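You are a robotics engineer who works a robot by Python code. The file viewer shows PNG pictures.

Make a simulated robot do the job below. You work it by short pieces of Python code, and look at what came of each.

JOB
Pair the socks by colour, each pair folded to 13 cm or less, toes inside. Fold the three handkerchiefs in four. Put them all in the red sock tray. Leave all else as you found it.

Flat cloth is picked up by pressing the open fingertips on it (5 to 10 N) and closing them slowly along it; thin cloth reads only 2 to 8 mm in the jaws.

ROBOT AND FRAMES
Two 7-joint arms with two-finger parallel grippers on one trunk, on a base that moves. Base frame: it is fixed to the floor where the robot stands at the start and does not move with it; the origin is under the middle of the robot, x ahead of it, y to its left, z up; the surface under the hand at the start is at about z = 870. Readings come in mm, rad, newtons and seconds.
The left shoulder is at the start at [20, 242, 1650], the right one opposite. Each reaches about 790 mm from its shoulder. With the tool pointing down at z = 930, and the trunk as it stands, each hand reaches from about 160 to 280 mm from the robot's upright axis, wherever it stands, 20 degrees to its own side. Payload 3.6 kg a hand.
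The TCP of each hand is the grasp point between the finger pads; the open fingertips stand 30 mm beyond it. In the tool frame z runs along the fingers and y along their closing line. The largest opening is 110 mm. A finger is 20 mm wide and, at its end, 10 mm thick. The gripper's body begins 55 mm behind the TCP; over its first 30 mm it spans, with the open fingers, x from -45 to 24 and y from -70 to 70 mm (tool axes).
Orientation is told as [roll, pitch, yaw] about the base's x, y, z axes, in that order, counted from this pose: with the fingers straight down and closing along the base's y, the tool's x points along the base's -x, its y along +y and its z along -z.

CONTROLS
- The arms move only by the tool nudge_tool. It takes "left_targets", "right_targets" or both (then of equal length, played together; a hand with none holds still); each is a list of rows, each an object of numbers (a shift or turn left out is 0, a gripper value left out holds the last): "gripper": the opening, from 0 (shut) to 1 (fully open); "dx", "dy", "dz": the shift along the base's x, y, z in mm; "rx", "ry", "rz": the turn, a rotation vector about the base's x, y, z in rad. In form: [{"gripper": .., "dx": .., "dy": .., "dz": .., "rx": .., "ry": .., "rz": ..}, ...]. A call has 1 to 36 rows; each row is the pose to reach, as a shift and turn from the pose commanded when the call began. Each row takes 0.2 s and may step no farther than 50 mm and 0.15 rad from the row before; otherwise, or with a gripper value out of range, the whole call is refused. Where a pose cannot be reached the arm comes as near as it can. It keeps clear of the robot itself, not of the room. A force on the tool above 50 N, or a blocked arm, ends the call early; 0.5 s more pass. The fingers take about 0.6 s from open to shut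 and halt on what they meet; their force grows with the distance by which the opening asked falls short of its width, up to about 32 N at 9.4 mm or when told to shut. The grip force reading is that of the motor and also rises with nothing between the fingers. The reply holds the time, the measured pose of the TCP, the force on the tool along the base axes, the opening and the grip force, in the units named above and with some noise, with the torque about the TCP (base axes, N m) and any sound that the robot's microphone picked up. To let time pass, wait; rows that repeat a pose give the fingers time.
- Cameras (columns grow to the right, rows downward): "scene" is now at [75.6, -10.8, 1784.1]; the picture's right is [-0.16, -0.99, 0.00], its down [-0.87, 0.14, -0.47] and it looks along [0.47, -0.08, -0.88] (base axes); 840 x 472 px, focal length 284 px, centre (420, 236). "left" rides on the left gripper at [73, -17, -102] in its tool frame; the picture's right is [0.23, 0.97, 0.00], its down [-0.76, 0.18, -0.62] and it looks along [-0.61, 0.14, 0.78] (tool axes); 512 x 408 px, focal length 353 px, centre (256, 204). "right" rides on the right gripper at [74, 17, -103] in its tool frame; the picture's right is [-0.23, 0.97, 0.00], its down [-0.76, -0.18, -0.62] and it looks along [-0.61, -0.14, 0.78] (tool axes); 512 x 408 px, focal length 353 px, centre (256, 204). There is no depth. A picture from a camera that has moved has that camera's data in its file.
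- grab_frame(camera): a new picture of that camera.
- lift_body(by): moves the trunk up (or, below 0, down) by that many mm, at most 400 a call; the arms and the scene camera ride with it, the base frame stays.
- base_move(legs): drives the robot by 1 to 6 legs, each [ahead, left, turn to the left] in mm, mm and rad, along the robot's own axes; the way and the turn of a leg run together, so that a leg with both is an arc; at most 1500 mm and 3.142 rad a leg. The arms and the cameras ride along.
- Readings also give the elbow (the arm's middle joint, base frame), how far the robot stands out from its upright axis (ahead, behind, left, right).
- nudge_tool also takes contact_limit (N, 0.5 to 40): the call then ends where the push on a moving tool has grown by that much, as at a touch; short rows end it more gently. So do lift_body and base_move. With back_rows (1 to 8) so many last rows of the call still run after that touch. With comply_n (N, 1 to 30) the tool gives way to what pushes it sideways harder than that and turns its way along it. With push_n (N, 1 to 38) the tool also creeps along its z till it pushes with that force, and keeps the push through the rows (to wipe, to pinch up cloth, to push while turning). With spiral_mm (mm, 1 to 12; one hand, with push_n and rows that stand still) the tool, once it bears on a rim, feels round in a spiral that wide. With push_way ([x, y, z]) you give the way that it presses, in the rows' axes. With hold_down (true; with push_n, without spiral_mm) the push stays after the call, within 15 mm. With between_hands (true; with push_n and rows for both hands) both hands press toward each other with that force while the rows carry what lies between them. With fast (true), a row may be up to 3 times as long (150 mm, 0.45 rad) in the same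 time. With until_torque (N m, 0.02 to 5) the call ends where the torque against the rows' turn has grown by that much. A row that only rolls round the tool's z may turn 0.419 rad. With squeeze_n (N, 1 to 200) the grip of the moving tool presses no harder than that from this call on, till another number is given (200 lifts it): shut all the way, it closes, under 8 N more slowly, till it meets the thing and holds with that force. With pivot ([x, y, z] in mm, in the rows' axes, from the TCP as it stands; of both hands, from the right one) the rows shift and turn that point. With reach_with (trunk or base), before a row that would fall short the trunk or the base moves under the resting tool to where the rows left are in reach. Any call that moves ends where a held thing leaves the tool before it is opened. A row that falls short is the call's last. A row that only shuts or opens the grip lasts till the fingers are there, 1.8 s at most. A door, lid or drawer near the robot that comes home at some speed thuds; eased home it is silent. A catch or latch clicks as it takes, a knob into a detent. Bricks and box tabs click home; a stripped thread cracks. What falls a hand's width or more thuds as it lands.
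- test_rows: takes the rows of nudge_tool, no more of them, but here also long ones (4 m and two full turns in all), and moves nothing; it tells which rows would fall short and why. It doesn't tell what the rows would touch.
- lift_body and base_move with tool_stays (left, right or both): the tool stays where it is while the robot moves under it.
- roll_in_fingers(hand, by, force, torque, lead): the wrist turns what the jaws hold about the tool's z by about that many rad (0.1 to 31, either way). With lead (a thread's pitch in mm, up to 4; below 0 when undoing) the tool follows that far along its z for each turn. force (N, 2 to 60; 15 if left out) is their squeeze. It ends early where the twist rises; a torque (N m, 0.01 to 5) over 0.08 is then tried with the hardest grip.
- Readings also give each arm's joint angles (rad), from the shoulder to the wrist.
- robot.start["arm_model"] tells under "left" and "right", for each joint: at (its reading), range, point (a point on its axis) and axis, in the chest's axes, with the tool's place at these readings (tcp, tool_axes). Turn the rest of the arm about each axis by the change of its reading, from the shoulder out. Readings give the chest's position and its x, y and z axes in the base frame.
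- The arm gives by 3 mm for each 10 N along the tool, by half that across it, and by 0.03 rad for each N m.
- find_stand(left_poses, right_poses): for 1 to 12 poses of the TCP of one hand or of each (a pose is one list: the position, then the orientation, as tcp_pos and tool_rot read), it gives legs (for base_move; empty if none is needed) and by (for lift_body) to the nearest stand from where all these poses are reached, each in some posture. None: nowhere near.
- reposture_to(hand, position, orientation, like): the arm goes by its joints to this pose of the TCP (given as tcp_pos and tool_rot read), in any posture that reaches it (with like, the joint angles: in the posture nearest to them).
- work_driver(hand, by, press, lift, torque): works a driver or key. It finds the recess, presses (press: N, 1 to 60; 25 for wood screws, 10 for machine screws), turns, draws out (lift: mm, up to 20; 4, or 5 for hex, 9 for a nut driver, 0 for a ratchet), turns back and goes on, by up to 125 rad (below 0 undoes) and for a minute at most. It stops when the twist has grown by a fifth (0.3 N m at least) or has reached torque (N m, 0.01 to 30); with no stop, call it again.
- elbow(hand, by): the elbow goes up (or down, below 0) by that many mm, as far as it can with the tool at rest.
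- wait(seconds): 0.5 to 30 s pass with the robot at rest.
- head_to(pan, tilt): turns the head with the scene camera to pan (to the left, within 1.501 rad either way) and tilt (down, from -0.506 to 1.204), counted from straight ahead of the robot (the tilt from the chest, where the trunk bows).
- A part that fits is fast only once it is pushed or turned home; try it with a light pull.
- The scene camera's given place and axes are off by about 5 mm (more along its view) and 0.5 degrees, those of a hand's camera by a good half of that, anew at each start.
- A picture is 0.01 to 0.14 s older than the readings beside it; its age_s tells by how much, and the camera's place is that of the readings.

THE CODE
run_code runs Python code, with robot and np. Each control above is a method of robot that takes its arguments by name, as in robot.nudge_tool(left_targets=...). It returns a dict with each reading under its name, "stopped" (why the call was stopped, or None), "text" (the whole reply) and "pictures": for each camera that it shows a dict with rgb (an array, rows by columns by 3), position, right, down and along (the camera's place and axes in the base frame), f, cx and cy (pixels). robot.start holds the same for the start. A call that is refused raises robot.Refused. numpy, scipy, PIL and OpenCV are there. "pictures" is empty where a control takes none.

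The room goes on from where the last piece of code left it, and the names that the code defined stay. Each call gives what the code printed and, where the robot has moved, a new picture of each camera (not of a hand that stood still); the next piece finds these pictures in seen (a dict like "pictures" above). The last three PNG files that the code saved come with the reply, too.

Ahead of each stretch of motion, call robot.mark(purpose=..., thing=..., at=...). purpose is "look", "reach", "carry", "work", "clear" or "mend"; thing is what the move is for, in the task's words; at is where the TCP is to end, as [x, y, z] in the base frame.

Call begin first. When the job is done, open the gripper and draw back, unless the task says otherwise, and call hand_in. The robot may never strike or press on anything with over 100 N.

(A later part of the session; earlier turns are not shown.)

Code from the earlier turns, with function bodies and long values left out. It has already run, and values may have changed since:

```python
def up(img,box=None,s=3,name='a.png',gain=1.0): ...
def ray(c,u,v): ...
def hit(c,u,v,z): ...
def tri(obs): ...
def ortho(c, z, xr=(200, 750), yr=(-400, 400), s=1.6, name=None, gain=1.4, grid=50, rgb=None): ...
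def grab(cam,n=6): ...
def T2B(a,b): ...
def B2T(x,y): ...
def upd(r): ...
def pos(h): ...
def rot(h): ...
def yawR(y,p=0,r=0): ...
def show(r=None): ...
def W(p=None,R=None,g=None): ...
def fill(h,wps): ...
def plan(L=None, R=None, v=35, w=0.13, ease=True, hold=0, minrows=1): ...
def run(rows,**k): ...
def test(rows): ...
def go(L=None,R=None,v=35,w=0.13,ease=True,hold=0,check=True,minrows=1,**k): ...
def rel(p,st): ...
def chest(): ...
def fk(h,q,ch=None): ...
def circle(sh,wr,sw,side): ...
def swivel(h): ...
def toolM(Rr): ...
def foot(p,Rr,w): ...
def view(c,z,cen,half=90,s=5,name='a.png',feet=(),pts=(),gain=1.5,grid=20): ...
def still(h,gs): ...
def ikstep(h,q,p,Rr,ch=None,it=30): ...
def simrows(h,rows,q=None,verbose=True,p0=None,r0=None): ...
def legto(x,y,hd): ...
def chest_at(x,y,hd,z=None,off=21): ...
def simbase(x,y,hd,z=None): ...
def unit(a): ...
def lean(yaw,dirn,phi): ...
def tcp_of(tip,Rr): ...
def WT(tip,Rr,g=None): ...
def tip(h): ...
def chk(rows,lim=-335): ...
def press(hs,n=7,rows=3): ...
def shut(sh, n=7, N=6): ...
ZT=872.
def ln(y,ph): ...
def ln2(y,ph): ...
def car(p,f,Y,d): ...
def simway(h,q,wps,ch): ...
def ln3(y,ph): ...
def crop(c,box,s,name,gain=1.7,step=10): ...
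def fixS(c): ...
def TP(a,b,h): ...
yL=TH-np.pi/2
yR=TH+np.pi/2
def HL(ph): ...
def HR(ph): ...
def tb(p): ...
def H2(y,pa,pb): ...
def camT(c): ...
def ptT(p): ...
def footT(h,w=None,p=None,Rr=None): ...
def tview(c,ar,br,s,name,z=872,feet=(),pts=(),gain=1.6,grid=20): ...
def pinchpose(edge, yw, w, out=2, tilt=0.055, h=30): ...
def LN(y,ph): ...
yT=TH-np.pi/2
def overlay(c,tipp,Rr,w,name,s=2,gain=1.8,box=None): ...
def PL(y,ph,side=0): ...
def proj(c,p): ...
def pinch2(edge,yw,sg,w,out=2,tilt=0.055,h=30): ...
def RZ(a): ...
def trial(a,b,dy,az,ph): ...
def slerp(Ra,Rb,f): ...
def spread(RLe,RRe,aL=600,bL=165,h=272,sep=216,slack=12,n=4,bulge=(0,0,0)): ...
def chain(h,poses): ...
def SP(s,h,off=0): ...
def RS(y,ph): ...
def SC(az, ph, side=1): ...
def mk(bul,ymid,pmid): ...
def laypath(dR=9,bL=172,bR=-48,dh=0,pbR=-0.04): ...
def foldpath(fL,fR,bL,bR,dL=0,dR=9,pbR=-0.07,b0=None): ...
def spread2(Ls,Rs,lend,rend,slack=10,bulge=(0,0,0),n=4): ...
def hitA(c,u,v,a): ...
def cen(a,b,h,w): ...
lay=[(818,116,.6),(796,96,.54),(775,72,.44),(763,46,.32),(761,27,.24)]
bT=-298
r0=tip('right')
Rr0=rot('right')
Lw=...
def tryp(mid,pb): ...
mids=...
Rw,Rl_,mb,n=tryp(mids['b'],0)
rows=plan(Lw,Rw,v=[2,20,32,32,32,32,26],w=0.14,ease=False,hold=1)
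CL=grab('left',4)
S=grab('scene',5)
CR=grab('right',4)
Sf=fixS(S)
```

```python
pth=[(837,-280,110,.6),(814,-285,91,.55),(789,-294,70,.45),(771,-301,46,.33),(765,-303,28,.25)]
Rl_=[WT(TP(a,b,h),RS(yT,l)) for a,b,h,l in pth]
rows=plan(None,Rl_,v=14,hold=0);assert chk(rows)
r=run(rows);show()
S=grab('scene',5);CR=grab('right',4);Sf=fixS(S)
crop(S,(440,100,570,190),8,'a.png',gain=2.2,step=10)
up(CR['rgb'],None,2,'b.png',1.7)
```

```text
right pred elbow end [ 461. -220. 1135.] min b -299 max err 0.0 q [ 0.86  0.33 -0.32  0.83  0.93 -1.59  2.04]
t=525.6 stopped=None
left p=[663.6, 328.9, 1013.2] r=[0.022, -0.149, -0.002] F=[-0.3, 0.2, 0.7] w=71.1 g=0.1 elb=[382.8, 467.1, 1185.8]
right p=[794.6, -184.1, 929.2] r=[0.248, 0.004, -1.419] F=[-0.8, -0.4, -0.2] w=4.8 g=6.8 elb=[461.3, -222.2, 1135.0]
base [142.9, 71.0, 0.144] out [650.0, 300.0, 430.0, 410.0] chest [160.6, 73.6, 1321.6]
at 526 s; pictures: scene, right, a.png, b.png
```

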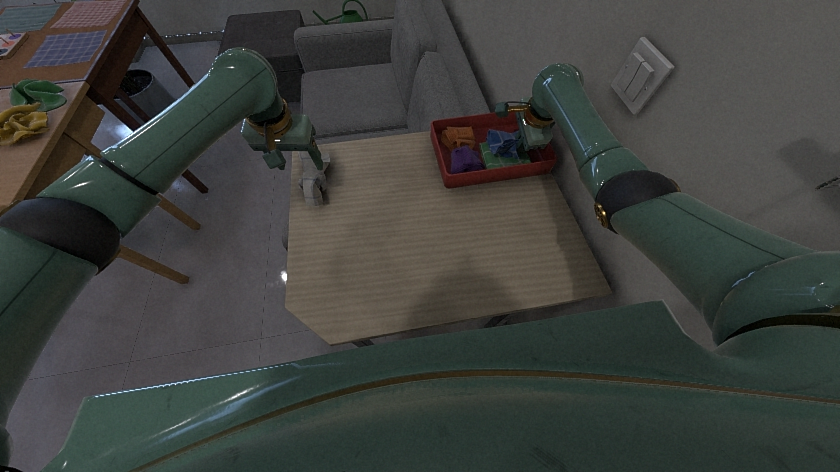

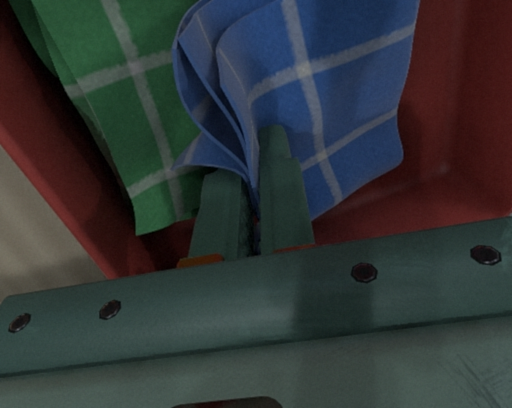

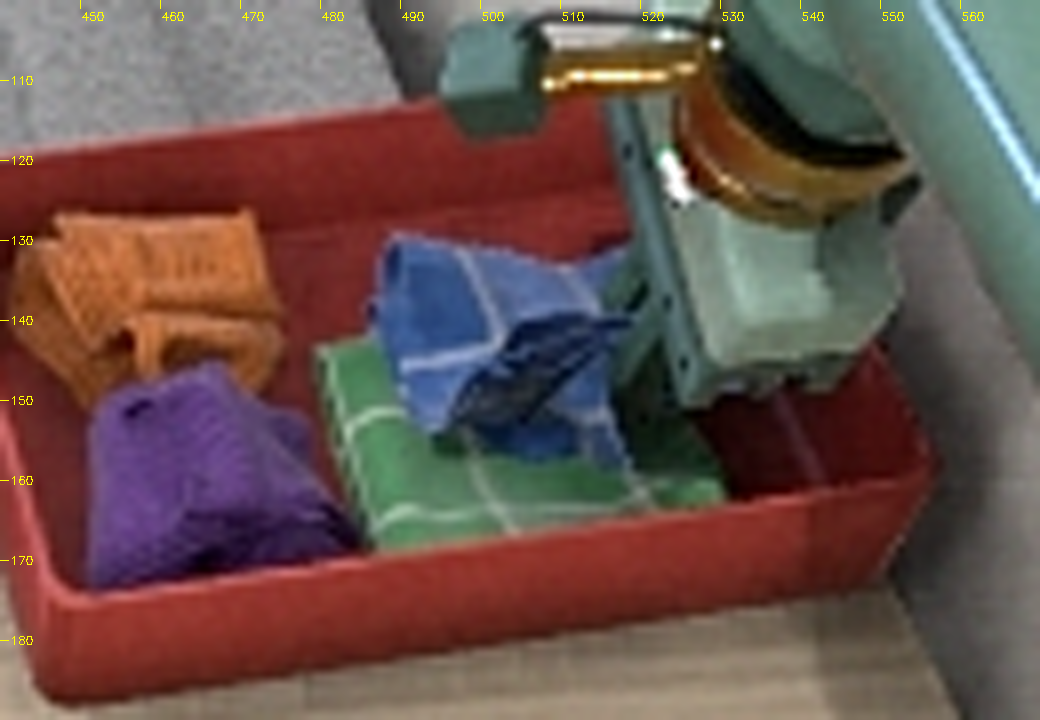

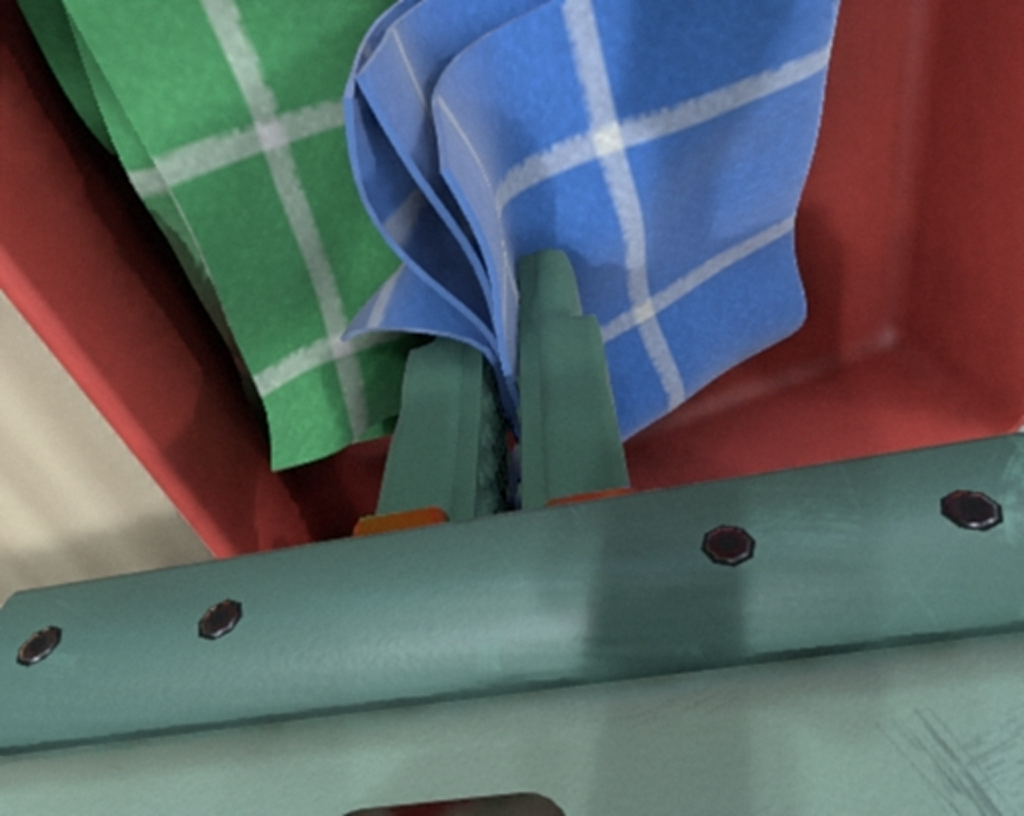

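```python
S=grab('scene',8);CR=grab('right',6);Sf=fixS(S)
crop(S,(478,122,538,172),17,'a.png',gain=2.8,step=5)
crop(CR,(150,0,290,210),5,'b.png',gain=2.0,step=10)
for n,s,l in [('L1 corner',(519.5,159.5),(172,170)),('L4 corner',(503,143),(221,86)),('L3 corner',(499,148),(180,37)),('L4 x',(502,141),(304,70))]:
    p,e=tri([(Sf,*s),(CR,*l)]);print(n,tb(p),e)
print(tb(tip('right')),proj(Sf,tip('right')))
```

```text
L1 corner [ 727. -305.   21.] [np.float64(1.5), np.float64(1.5)]
L4 corner [ 756. -262.   59.] [np.float64(1.2), np.float64(1.2)]
L3 corner [ 749. -250.   50.] [np.float64(0.4), np.float64(0.4)]
L4 x [ 789. -275.   32.] [np.float64(0.1), np.float64(0.1)]
[ 765. -303.   28.] [514.33839526 147.51375754]
at 526 s; pictures: a.png, b.png
```

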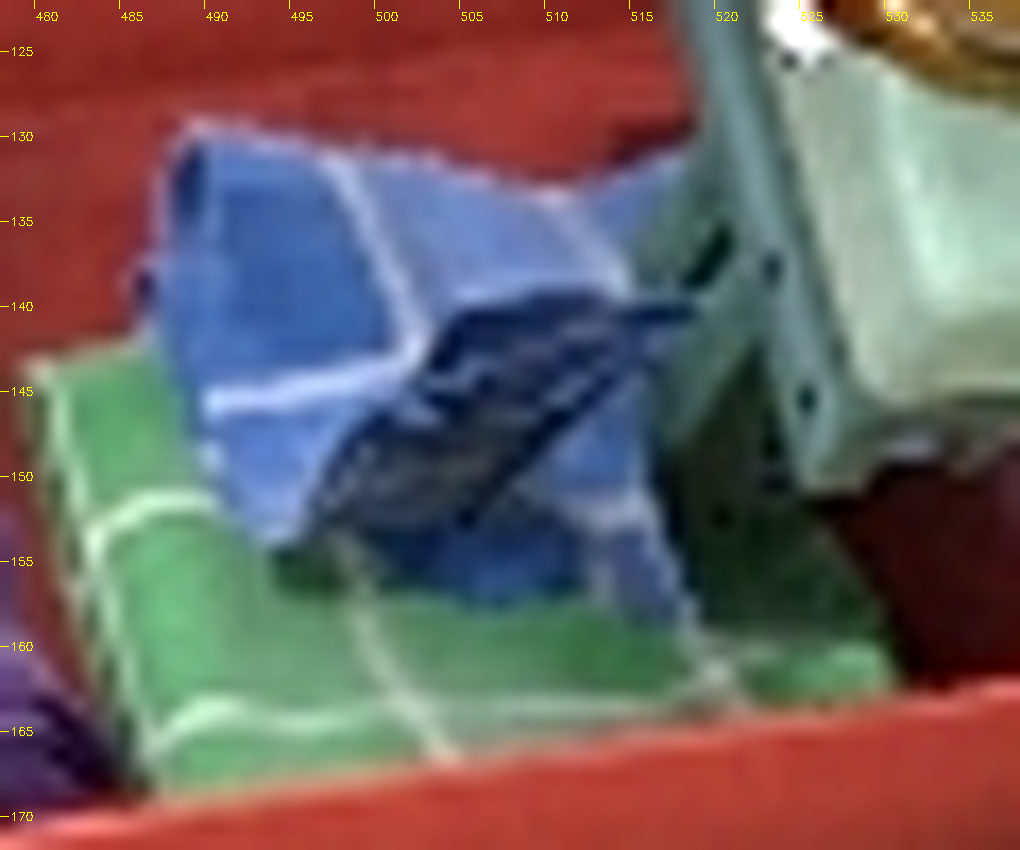

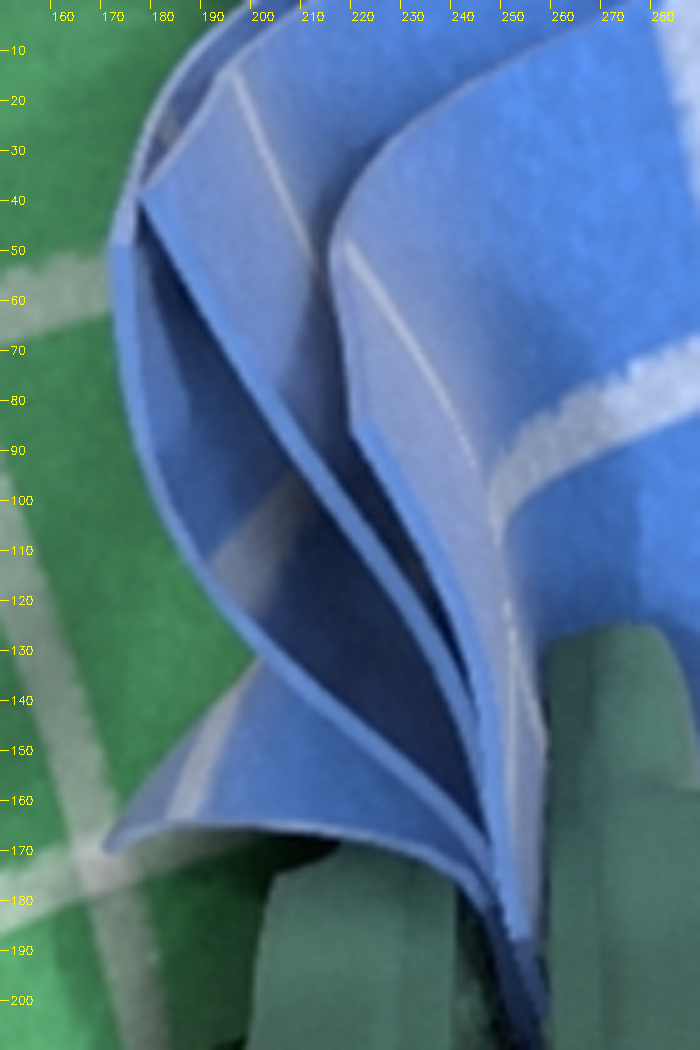

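```python
Rw=[WT(TP(772,-300,58),H2(yT,.26,-.08)),WT(TP(790,-286,100),H2(yT,.28,-.3)),WT(TP(806,-250,138),H2(yT,.28,-.65))]
down=[WT(TP(808,-246,113),H2(yT,.3,-.62)),WT(TP(802,-275,100),H2(yT,.32,-.33)),WT(TP(785,-292,74),H2(yT,.3,-.18)),WT(TP(771,-300,46),H2(yT,.26,-.1)),WT(TP(766,-302,28),H2(yT,.24,-.05))]
chain('right',Rw+down)
rows=plan(None,Rw,v=20,w=0.11,hold=2);assert chk(rows)
robot.mark(purpose='mend',thing='folded blue handkerchief: free its bottom corner',at=[float(x) for x in Rw[-1][0]])
r=run(rows);show()
for i in range(4): robot.grab_frame(camera='right')
S=grab('scene',5);CR=grab('right',4);Sf=fixS(S)
crop(S,(440,70,560,180),8,'a.png',gain=2.3,step=10)
up(CR['rgb'],None,2,'b.png',1.7)
```

```text
right [ 764. -298.   87.] [ 0.88  0.33 -0.36  0.92  0.91 -1.7   2.14] 0.0 elb [ 426. -287.  267.]
right [ 782. -277.  128.] [ 0.96  0.27 -0.46  0.94  0.76 -1.82  2.27] 0.0 elb [ 443. -264.  281.]
right [ 798. -233.  161.] [ 1.09  0.09 -0.65  0.76  0.52 -1.91  2.42] 0.0 elb [ 468. -206.  309.]
right [ 799. -229.  136.] [ 1.07  0.09 -0.68  0.71  0.5  -1.8   2.4 ] 0.0 elb [ 466. -205.  304.]
right [ 793. -266.  127.] [ 0.98  0.25 -0.52  0.9   0.71 -1.75  2.28] 0.0 elb [ 448. -257.  285.]
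right [ 776. -287.  102.] [ 0.91  0.31 -0.43  0.95  0.83 -1.7   2.2 ] 0.0 elb [ 432. -280.  271.]
right [ 763. -297.   75.] [ 0.88  0.33 -0.4   0.9   0.89 -1.65  2.14] 0.0 elb [ 425. -286.  266.]
right [ 759. -301.   57.] [ 0.88  0.33 -0.38  0.82  0.92 -1.59  2.08] 0.0 elb [ 425. -287.  266.]
right pred elbow end [ 494. -133. 1181.] min b -289 max err 0.0 q [ 1.09  0.09 -0.66  0.76  0.52 -1.91  2.42]
t=527.9 stopped=None
left p=[663.6, 328.5, 1013.3] r=[0.022, -0.149, -0.002] F=[-0.3, -0.2, 0.4] w=71.1 g=0.1 elb=[382.8, 467.1, 1185.8]
right p=[824.3, -108.8, 1032.8] r=[0.286, -0.651, -1.422] F=[-0.5, -0.3, -0.4] w=4.8 g=6.4 elb=[493.1, -132.2, 1179.1]
base [142.9, 70.9, 0.144] out [690.0, 300.0, 430.0, 330.0] chest [160.6, 73.3, 1321.6]
at 528 s; pictures: scene, right, a.png, b.png
```

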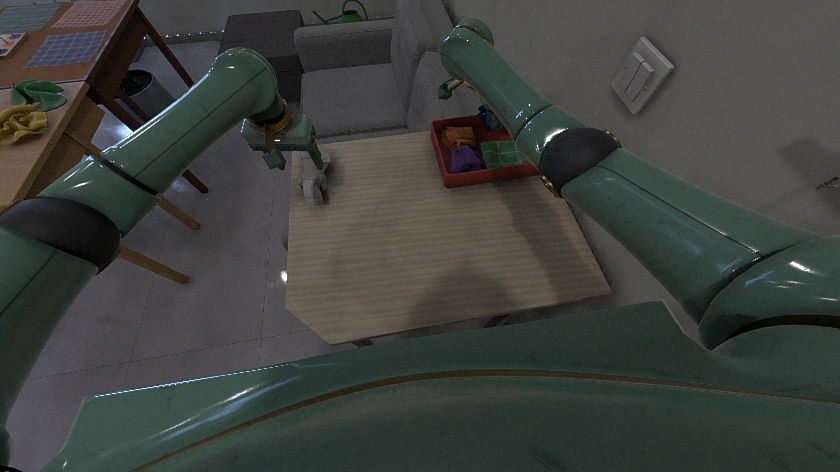

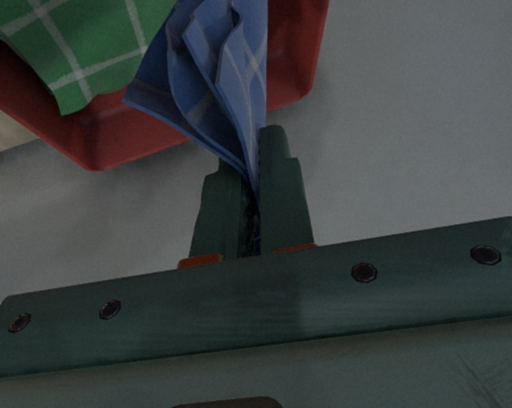

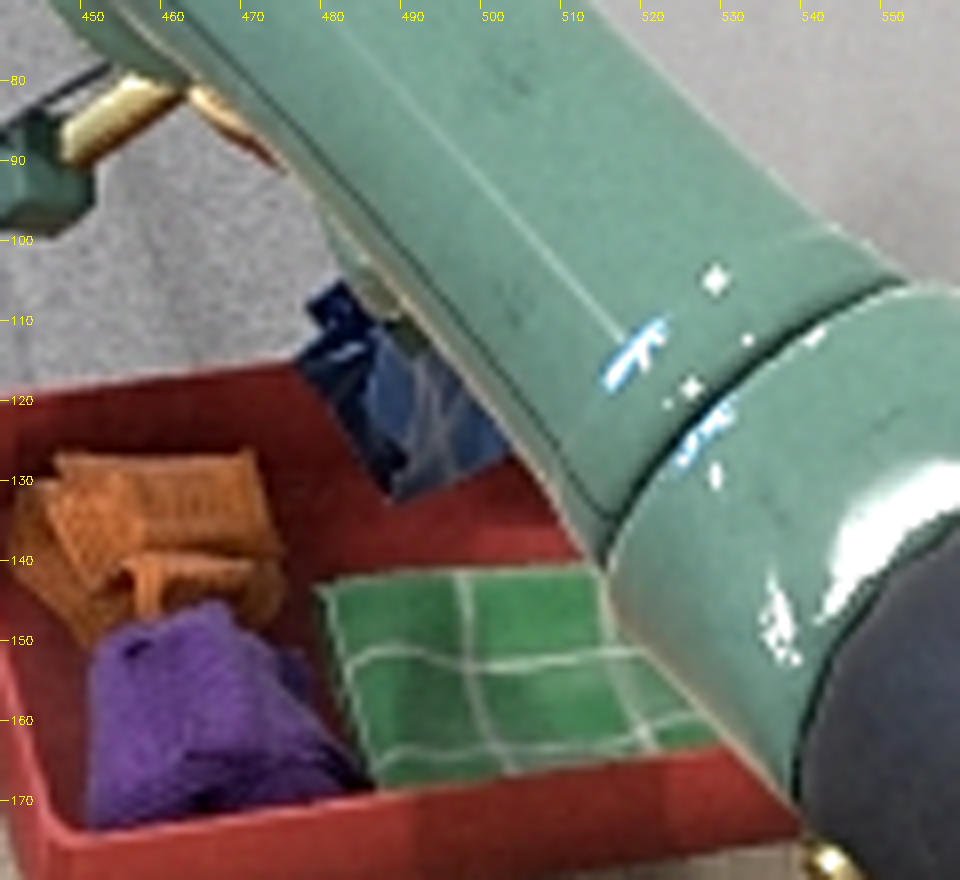

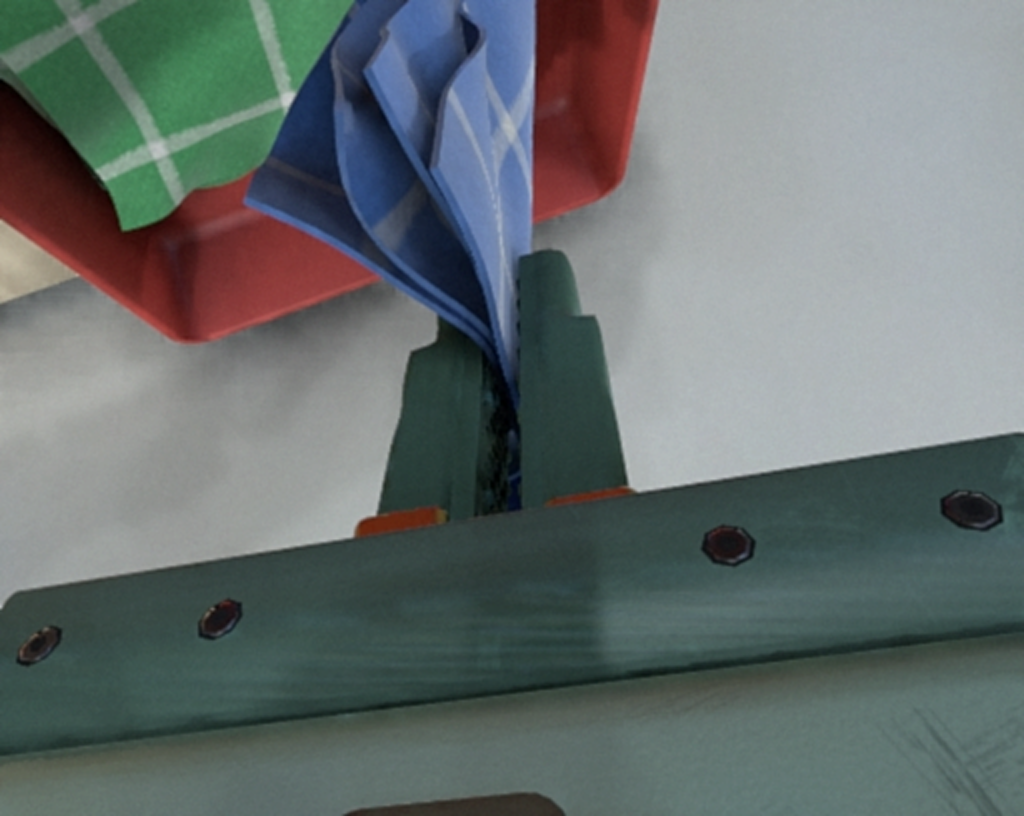

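```python
show()
print(tb(tip('right')),tb(tip('left')),yT,yL,yR)
print(down)
```

```text
t=527.9 stopped=None
left p=[663.6, 328.5, 1013.3] r=[0.022, -0.149, -0.002] F=[-0.3, -0.2, 0.4] w=71.1 g=0.1 elb=[382.8, 467.1, 1185.8]
right p=[824.3, -108.8, 1032.8] r=[0.286, -0.651, -1.422] F=[-0.5, -0.3, -0.4] w=4.8 g=6.4 elb=[493.1, -132.2, 1179.1]
base [142.9, 70.9, 0.144] out [690.0, 300.0, 430.0, 330.0] chest [160.6, 73.3, 1321.6]
[ 806. -251.  138.] [710. 223. 112.] -1.4177963267948965 -1.4177963267948965 1.7237963267948966
[(array([ 824.75257724, -104.87721886, 1008.32583362]), Rotation.from_matrix(array([[ 0.12403814,  0.91800766, -0.37666494],
                            [-0.80437098,  0.31529868,  0.50356138],
                            [ 0.58103516,  0.24051753,  0.77752779]])), None), (array([ 823.80921753, -141.87795046,  998.94050698]), Rotation.from_matrix(array([[ 0.14418042,  0.92261176, -0.35777024],
                            [-0.93499097,  0.24540941,  0.25605878],
                            [ 0.32404303,  0.29759329,  0.8980169 ]])), None), (array([ 810.78775215, -165.23207546,  974.19705338]), Rotation.from_matrix(array([[ 0.14994149,  0.93611334, -0.31813418],
                            [-0.97235074,  0.1978857 ,  0.12399713],
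                            [ 0.17902957,  0.29074569,  0.93990178]])), None), (array([ 799.65112039, -177.30706041,  946.84686161]), Rotation.from_matrix(array([[ 0.15164238,  0.95118944, -0.26878103],
                            [-0.98338084,  0.17264689,  0.05617094],
                            [ 0.09983342,  0.25579622,  0.96156205]])), None), (array([ 795.80803065, -181.3782607 ,  929.10372166]), Rotation.from_matrix(array([[ 0.1522133 ,  0.95818053, -0.24232455],
                            [-0.98708317,  0.15977697,  0.01175278],
                            [ 0.04997917,  0.23740556,  0.97012406]])), None)]
at 528 s; pictures: none, as the robot has not moved
```

```python
S=fixS(grab('scene'));Rc=grab('right');Lc=grab('left')
up(S['rgb'],(250,60,600,330),3,'a.png',1.6)
up(Rc['rgb'],None,2,'b.png',1.6)
up(Lc['rgb'],None,2,'c.png',1.6)
```

```text
at 528 s; pictures: a.png, b.png, c.png
```

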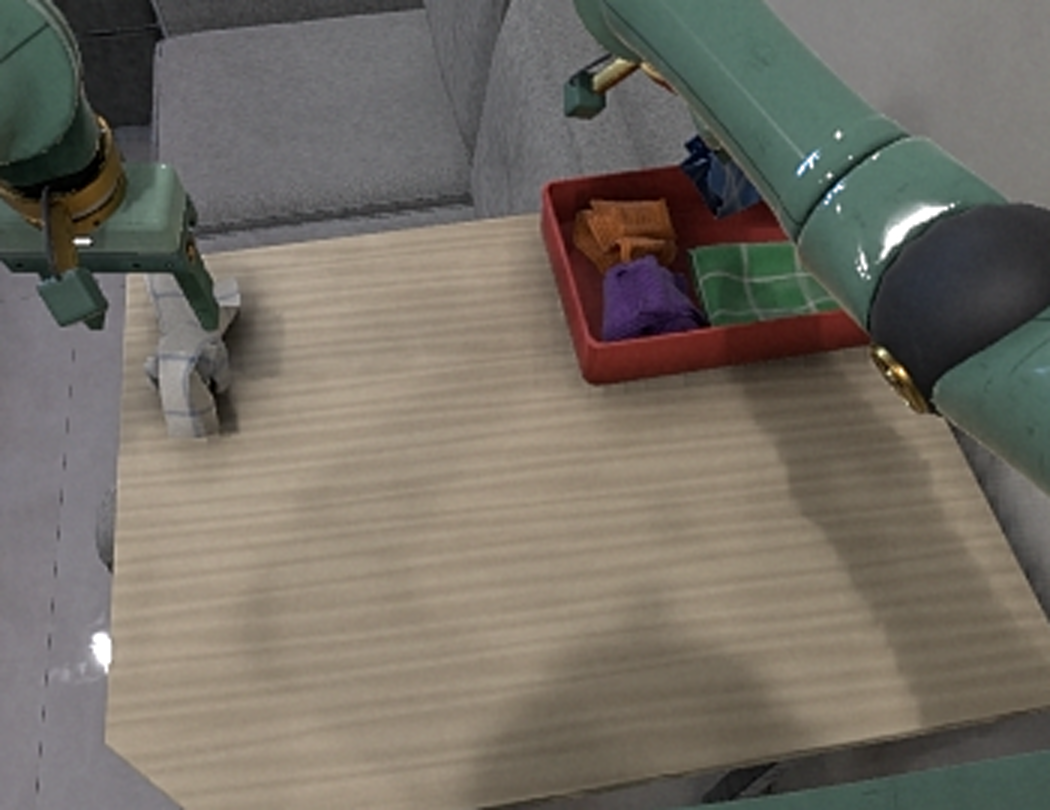

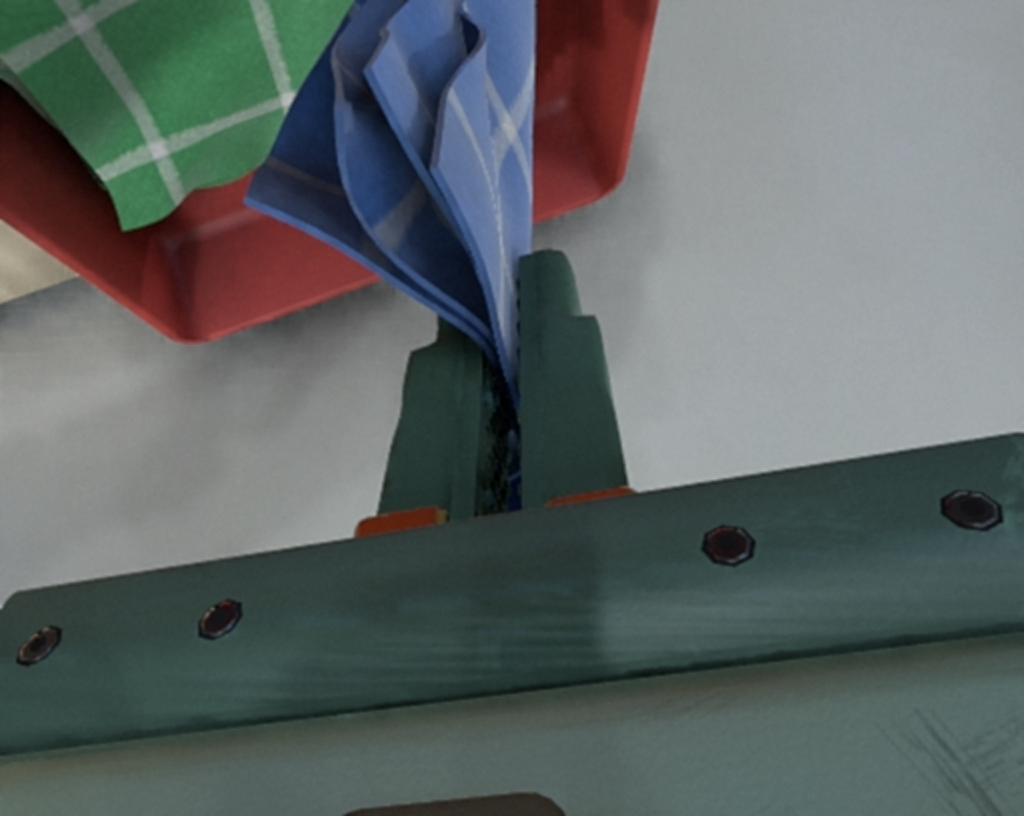

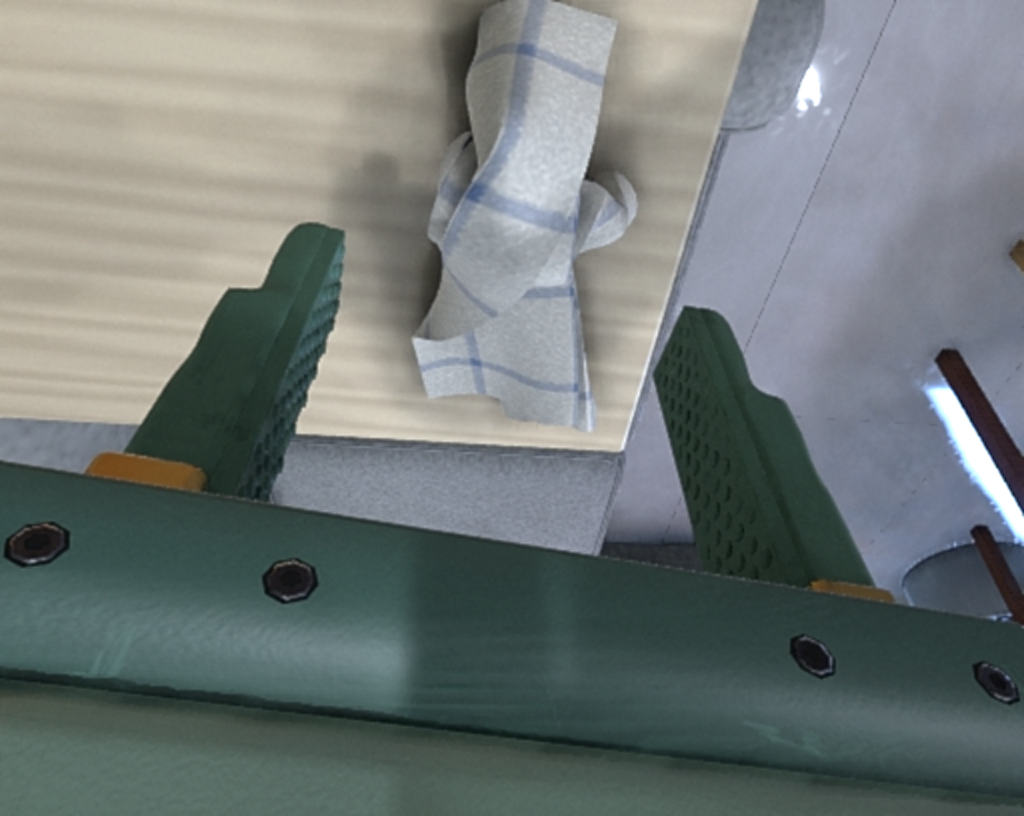

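```python
down=[WT(TP(808,-247,116),H2(yT,.28,-.62)),WT(TP(803,-270,100),H2(yT,.28,-.4)),WT(TP(787,-288,74),H2(yT,.26,-.26)),WT(TP(773,-297,48),H2(yT,.22,-.16))]
rows=plan(R=down,v=14,w=.08)
print(len(rows['right_targets']),chk(rows))
robot.mark(purpose='carry',thing='blue handkerchief',at=down[-1][0].round().tolist())
if chk(rows):
    run(rows);show()
    S=fixS(grab('scene'));Rc=grab('right')
    up(S['rgb'],(400,80,560,210),6,'a.png',1.6)
    up(Rc['rgb'],None,2,'b.png',1.6)
```

```text
right pred elbow end [ 472. -202. 1145.] min b -272 max err 0.0 q [ 0.92  0.28 -0.4   0.83  0.82 -1.69  2.15]
11 True
right pred elbow end [ 472. -202. 1145.] min b -272 max err 0.0 q [ 0.92  0.28 -0.4   0.83  0.82 -1.69  2.15]
t=531.1 stopped=None
left p=[663.6, 328.9, 1013.2] r=[0.022, -0.149, -0.002] F=[-0.1, 0.0, 0.7] w=71.1 g=0.0 elb=[382.8, 467.1, 1185.8]
right p=[802.0, -171.9, 949.2] r=[0.218, -0.159, -1.41] F=[-0.9, -0.4, -0.3] w=4.8 g=6.3 elb=[472.0, -204.8, 1146.1]
base [142.9, 71.0, 0.144] out [660.0, 300.0, 430.0, 390.0] chest [160.5, 73.6, 1320.8]
at 531 s; pictures: scene, right, a.png, b.png
```

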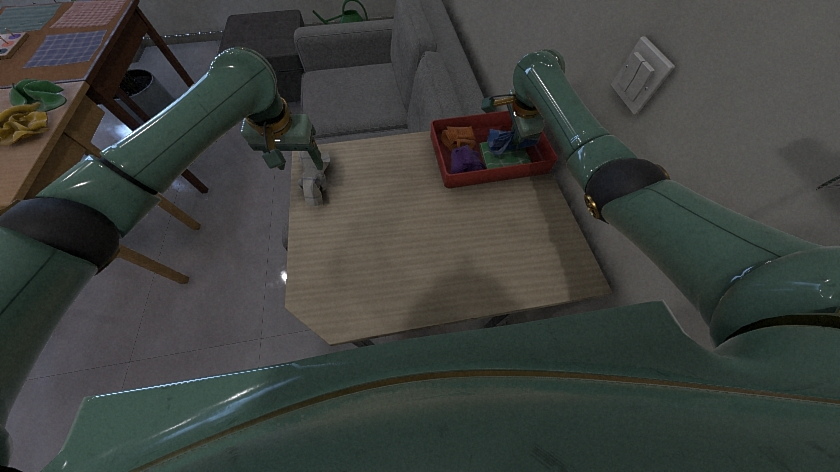

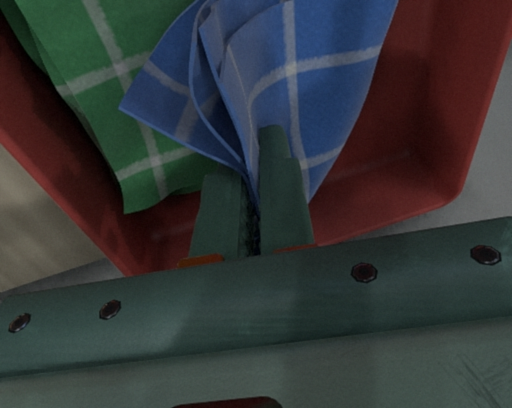

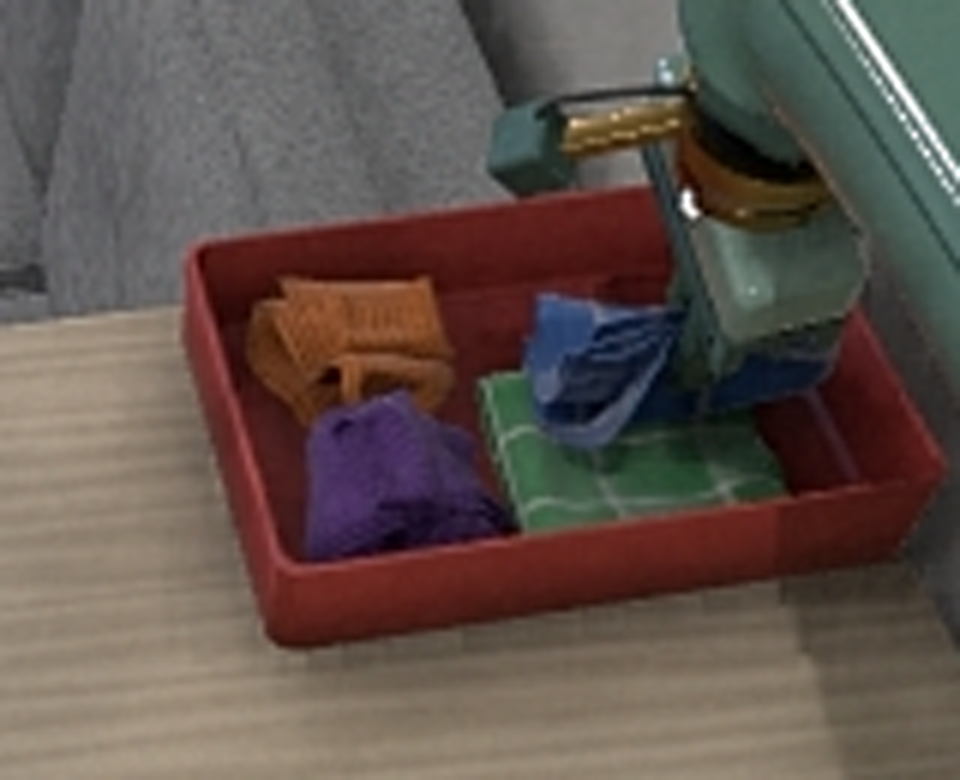

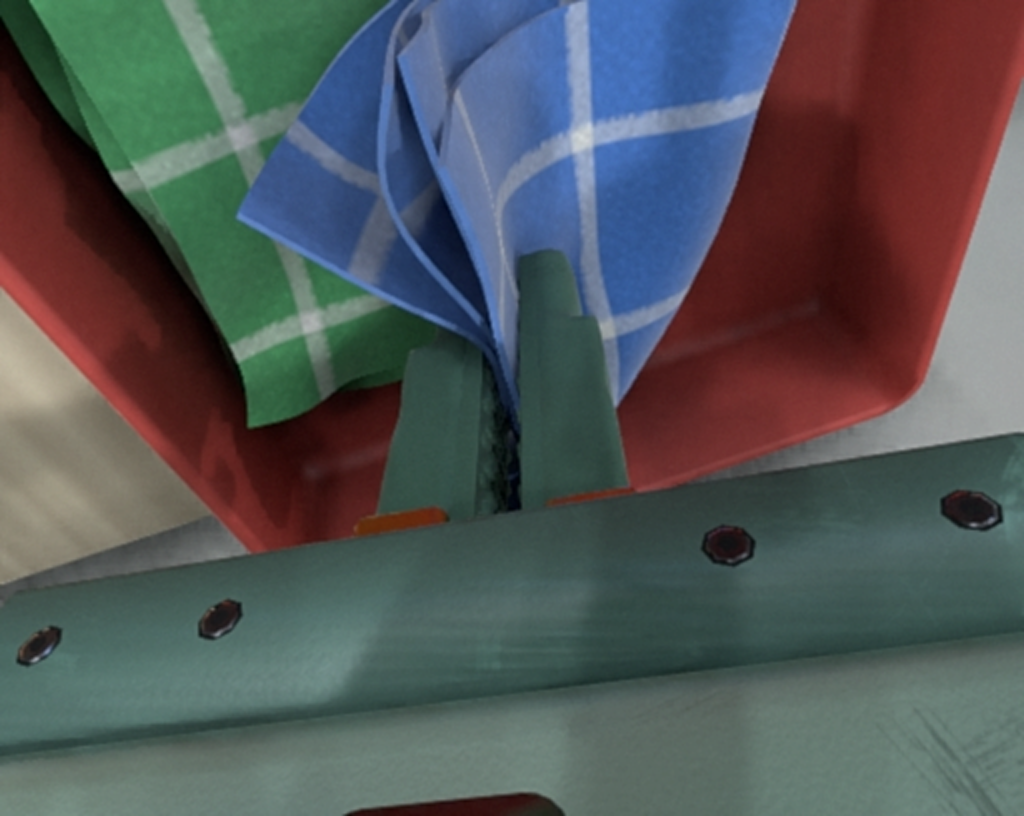

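```python
for uv in [(497.8,154.0),(491,151),(503,150)]:
    p,e=tri([(S,*uv),(Rc,119,107)]);print(tb(p),e)
print(tb(tip('right')))
for h in (10,20,30,40,50):print(h,tb(hit(Rc,119,107,ZT+h)),proj(S,hit(Rc,119,107,ZT+h)).round(1))
crop(S,(475,115,545,175),14,'a.png',2.0,5)
```

```text
[ 732. -250.   51.] [np.float64(8.8), np.float64(8.8)]
[ 736. -237.   63.] [np.float64(15.2), np.float64(15.2)]
[ 733. -254.   59.] [np.float64(1.4), np.float64(1.4)]
[ 773. -297.   48.]
10 [ 720. -279.   10.] [509.4 165.7]
20 [ 723. -275.   20.] [508.3 162.6]
30 [ 725. -270.   30.] [507.3 159.3]
40 [ 728. -265.   40.] [506.2 156.1]
50 [ 730. -260.   50.] [505.2 152.7]
at 531 s; pictures: a.png
```

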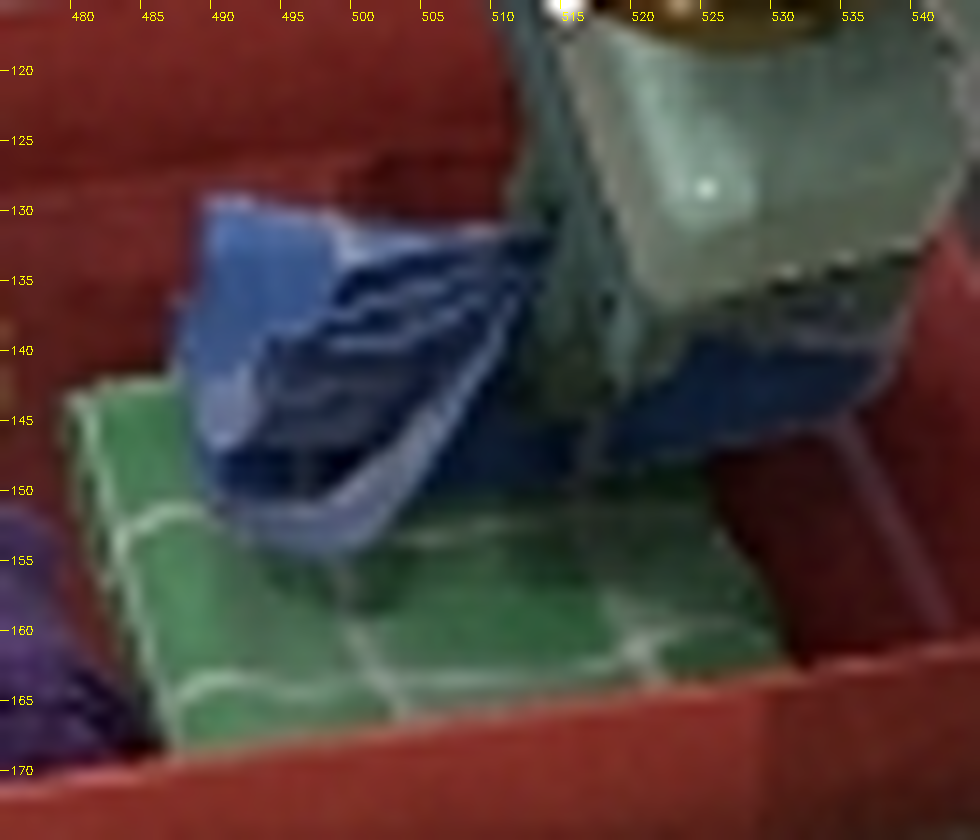

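```python
d2=[WT(TP(767,-300,31),H2(yT,.22,-.06))]
rows=plan(R=d2,v=10,w=.08)
print(len(rows['right_targets']),chk(rows))
run(rows)
rel=[WT(TP(765,-300,30),H2(yT,.21,-.05),16),WT(TP(757,-300,30),H2(yT,.19,-.04),22),WT(TP(742,-300,30),H2(yT,.15,-.03),26),WT(TP(736,-300,36),H2(yT,.13,-.03),26),WT(TP(732,-298,80),H2(yT,.15,-.03),26),WT(TP(715,-250,135),H2(yT,.2,-.05),30)]
rows=plan(R=rel,v=[3,8,10,8,25,35],w=.08)
print(len(rows['right_targets']),chk(rows))
robot.mark(purpose='clear',thing='blue handkerchief',at=rel[-1][0].round().tolist())
if chk(rows):
    run(rows);show()
    S=fixS(grab('scene'));Rc=grab('right')
    up(S['rgb'],(400,80,560,210),6,'a.png',1.6)
    up(Rc['rgb'],None,2,'b.png',1.6)
```

```text
right pred elbow end [ 469. -213. 1142.] min b -282 max err 0.0 q [ 0.9   0.32 -0.38  0.8   0.91 -1.62  2.08]
2 True
right pred elbow end [ 444. -212. 1112.] min b -295 max err 0.0 q [ 0.77  0.29 -0.23  1.41  1.22 -2.38  2.61]
9 True
right pred elbow end [ 444. -212. 1112.] min b -295 max err 0.0 q [ 0.77  0.29 -0.23  1.41  1.22 -2.38  2.61]
t=534.2 stopped=None
left p=[663.6, 328.6, 1013.3] r=[0.022, -0.149, -0.002] F=[-0.3, 0.0, 0.4] w=71.1 g=0.0 elb=[382.8, 467.1, 1185.8]
right p=[738.9, -138.4, 1036.3] r=[0.196, -0.045, -1.419] F=[-0.6, -0.5, -0.3] w=31.1 g=0.0 elb=[445.0, -217.9, 1115.1]
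base [142.9, 70.9, 0.144] out [600.0, 300.0, 430.0, 400.0] chest [160.6, 73.5, 1321.4]
at 534 s; pictures: scene, right, a.png, b.png
```

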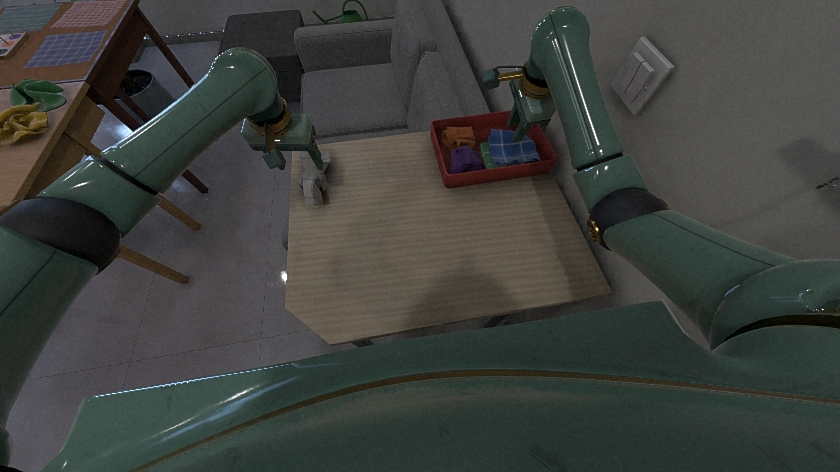

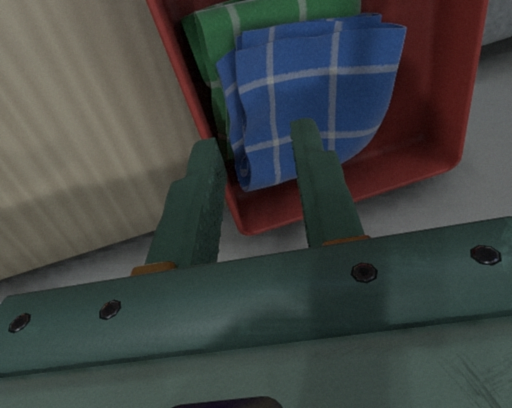

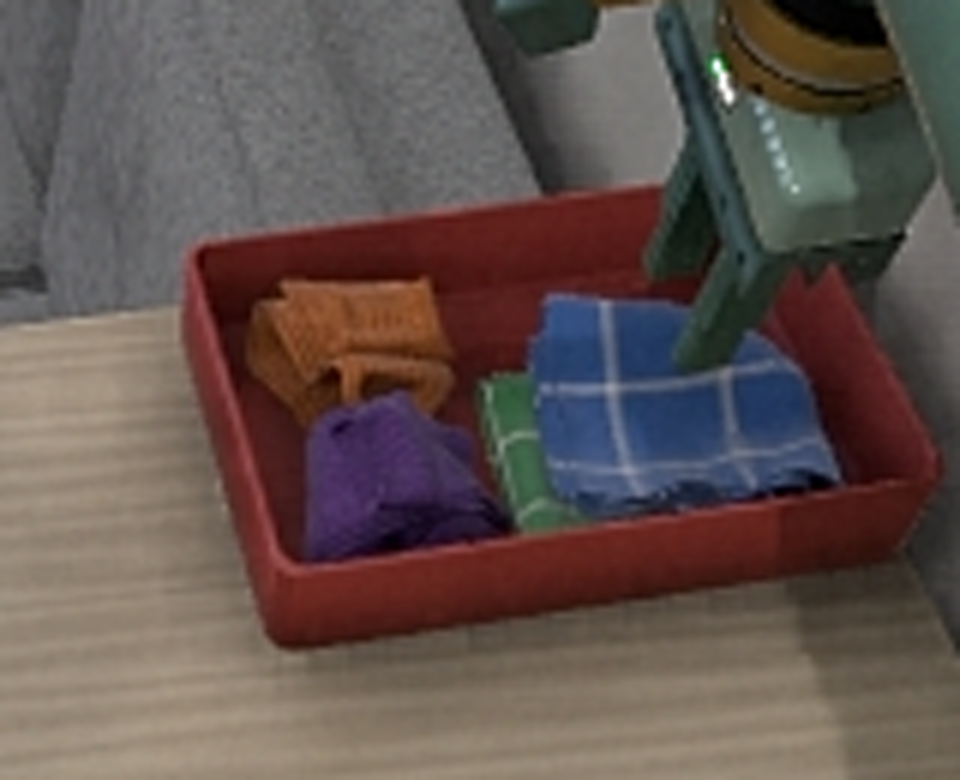

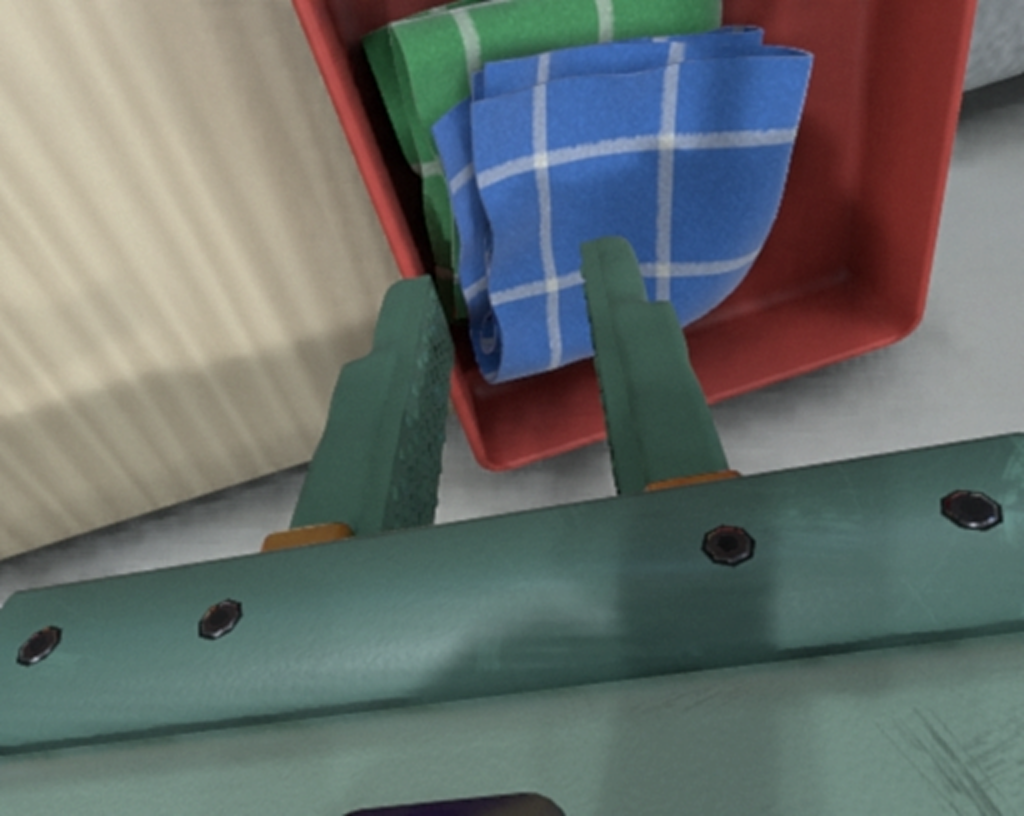

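```python
def sc(x,y): return (400+x/6-.5,80+y/6-.5)
for s_,r_ in [((617,388),(668,142)),((627,468),(541,159)),((738,455),(552,286)),((548,297),(812,52)),((838,480),(492,380)),((518,434),(605,25)),((727,378),(665,270))]:
    p,e=tri([(S,*sc(*s_)),(Rc,r_[0]/2-.25,r_[1]/2-.25)]);print(tb(p),e)
im=tview(S,(660,910),(-410,-70),3,'a.png',z=ZT+25,gain=1.9)
im=tview(Rc,(660,910),(-410,-70),3,'b.png',z=ZT+28,gain=1.7)
```

```text
[ 794. -280.   15.] [np.float64(1.7), np.float64(1.7)]
[ 746. -271.   15.] [np.float64(0.5), np.float64(0.5)]
[ 740. -319.   22.] [np.float64(0.0), np.float64(0.0)]
[ 839. -258.   32.] [np.float64(1.4), np.float64(1.4)]
[ 706. -346.   36.] [np.float64(1.1), np.float64(1.1)]
[ 777. -233.   11.] [np.float64(1.7), np.float64(1.7)]
[ 787. -330.   19.] [np.float64(1.0), np.float64(1.0)]
at 534 s; pictures: a.png, b.png
```

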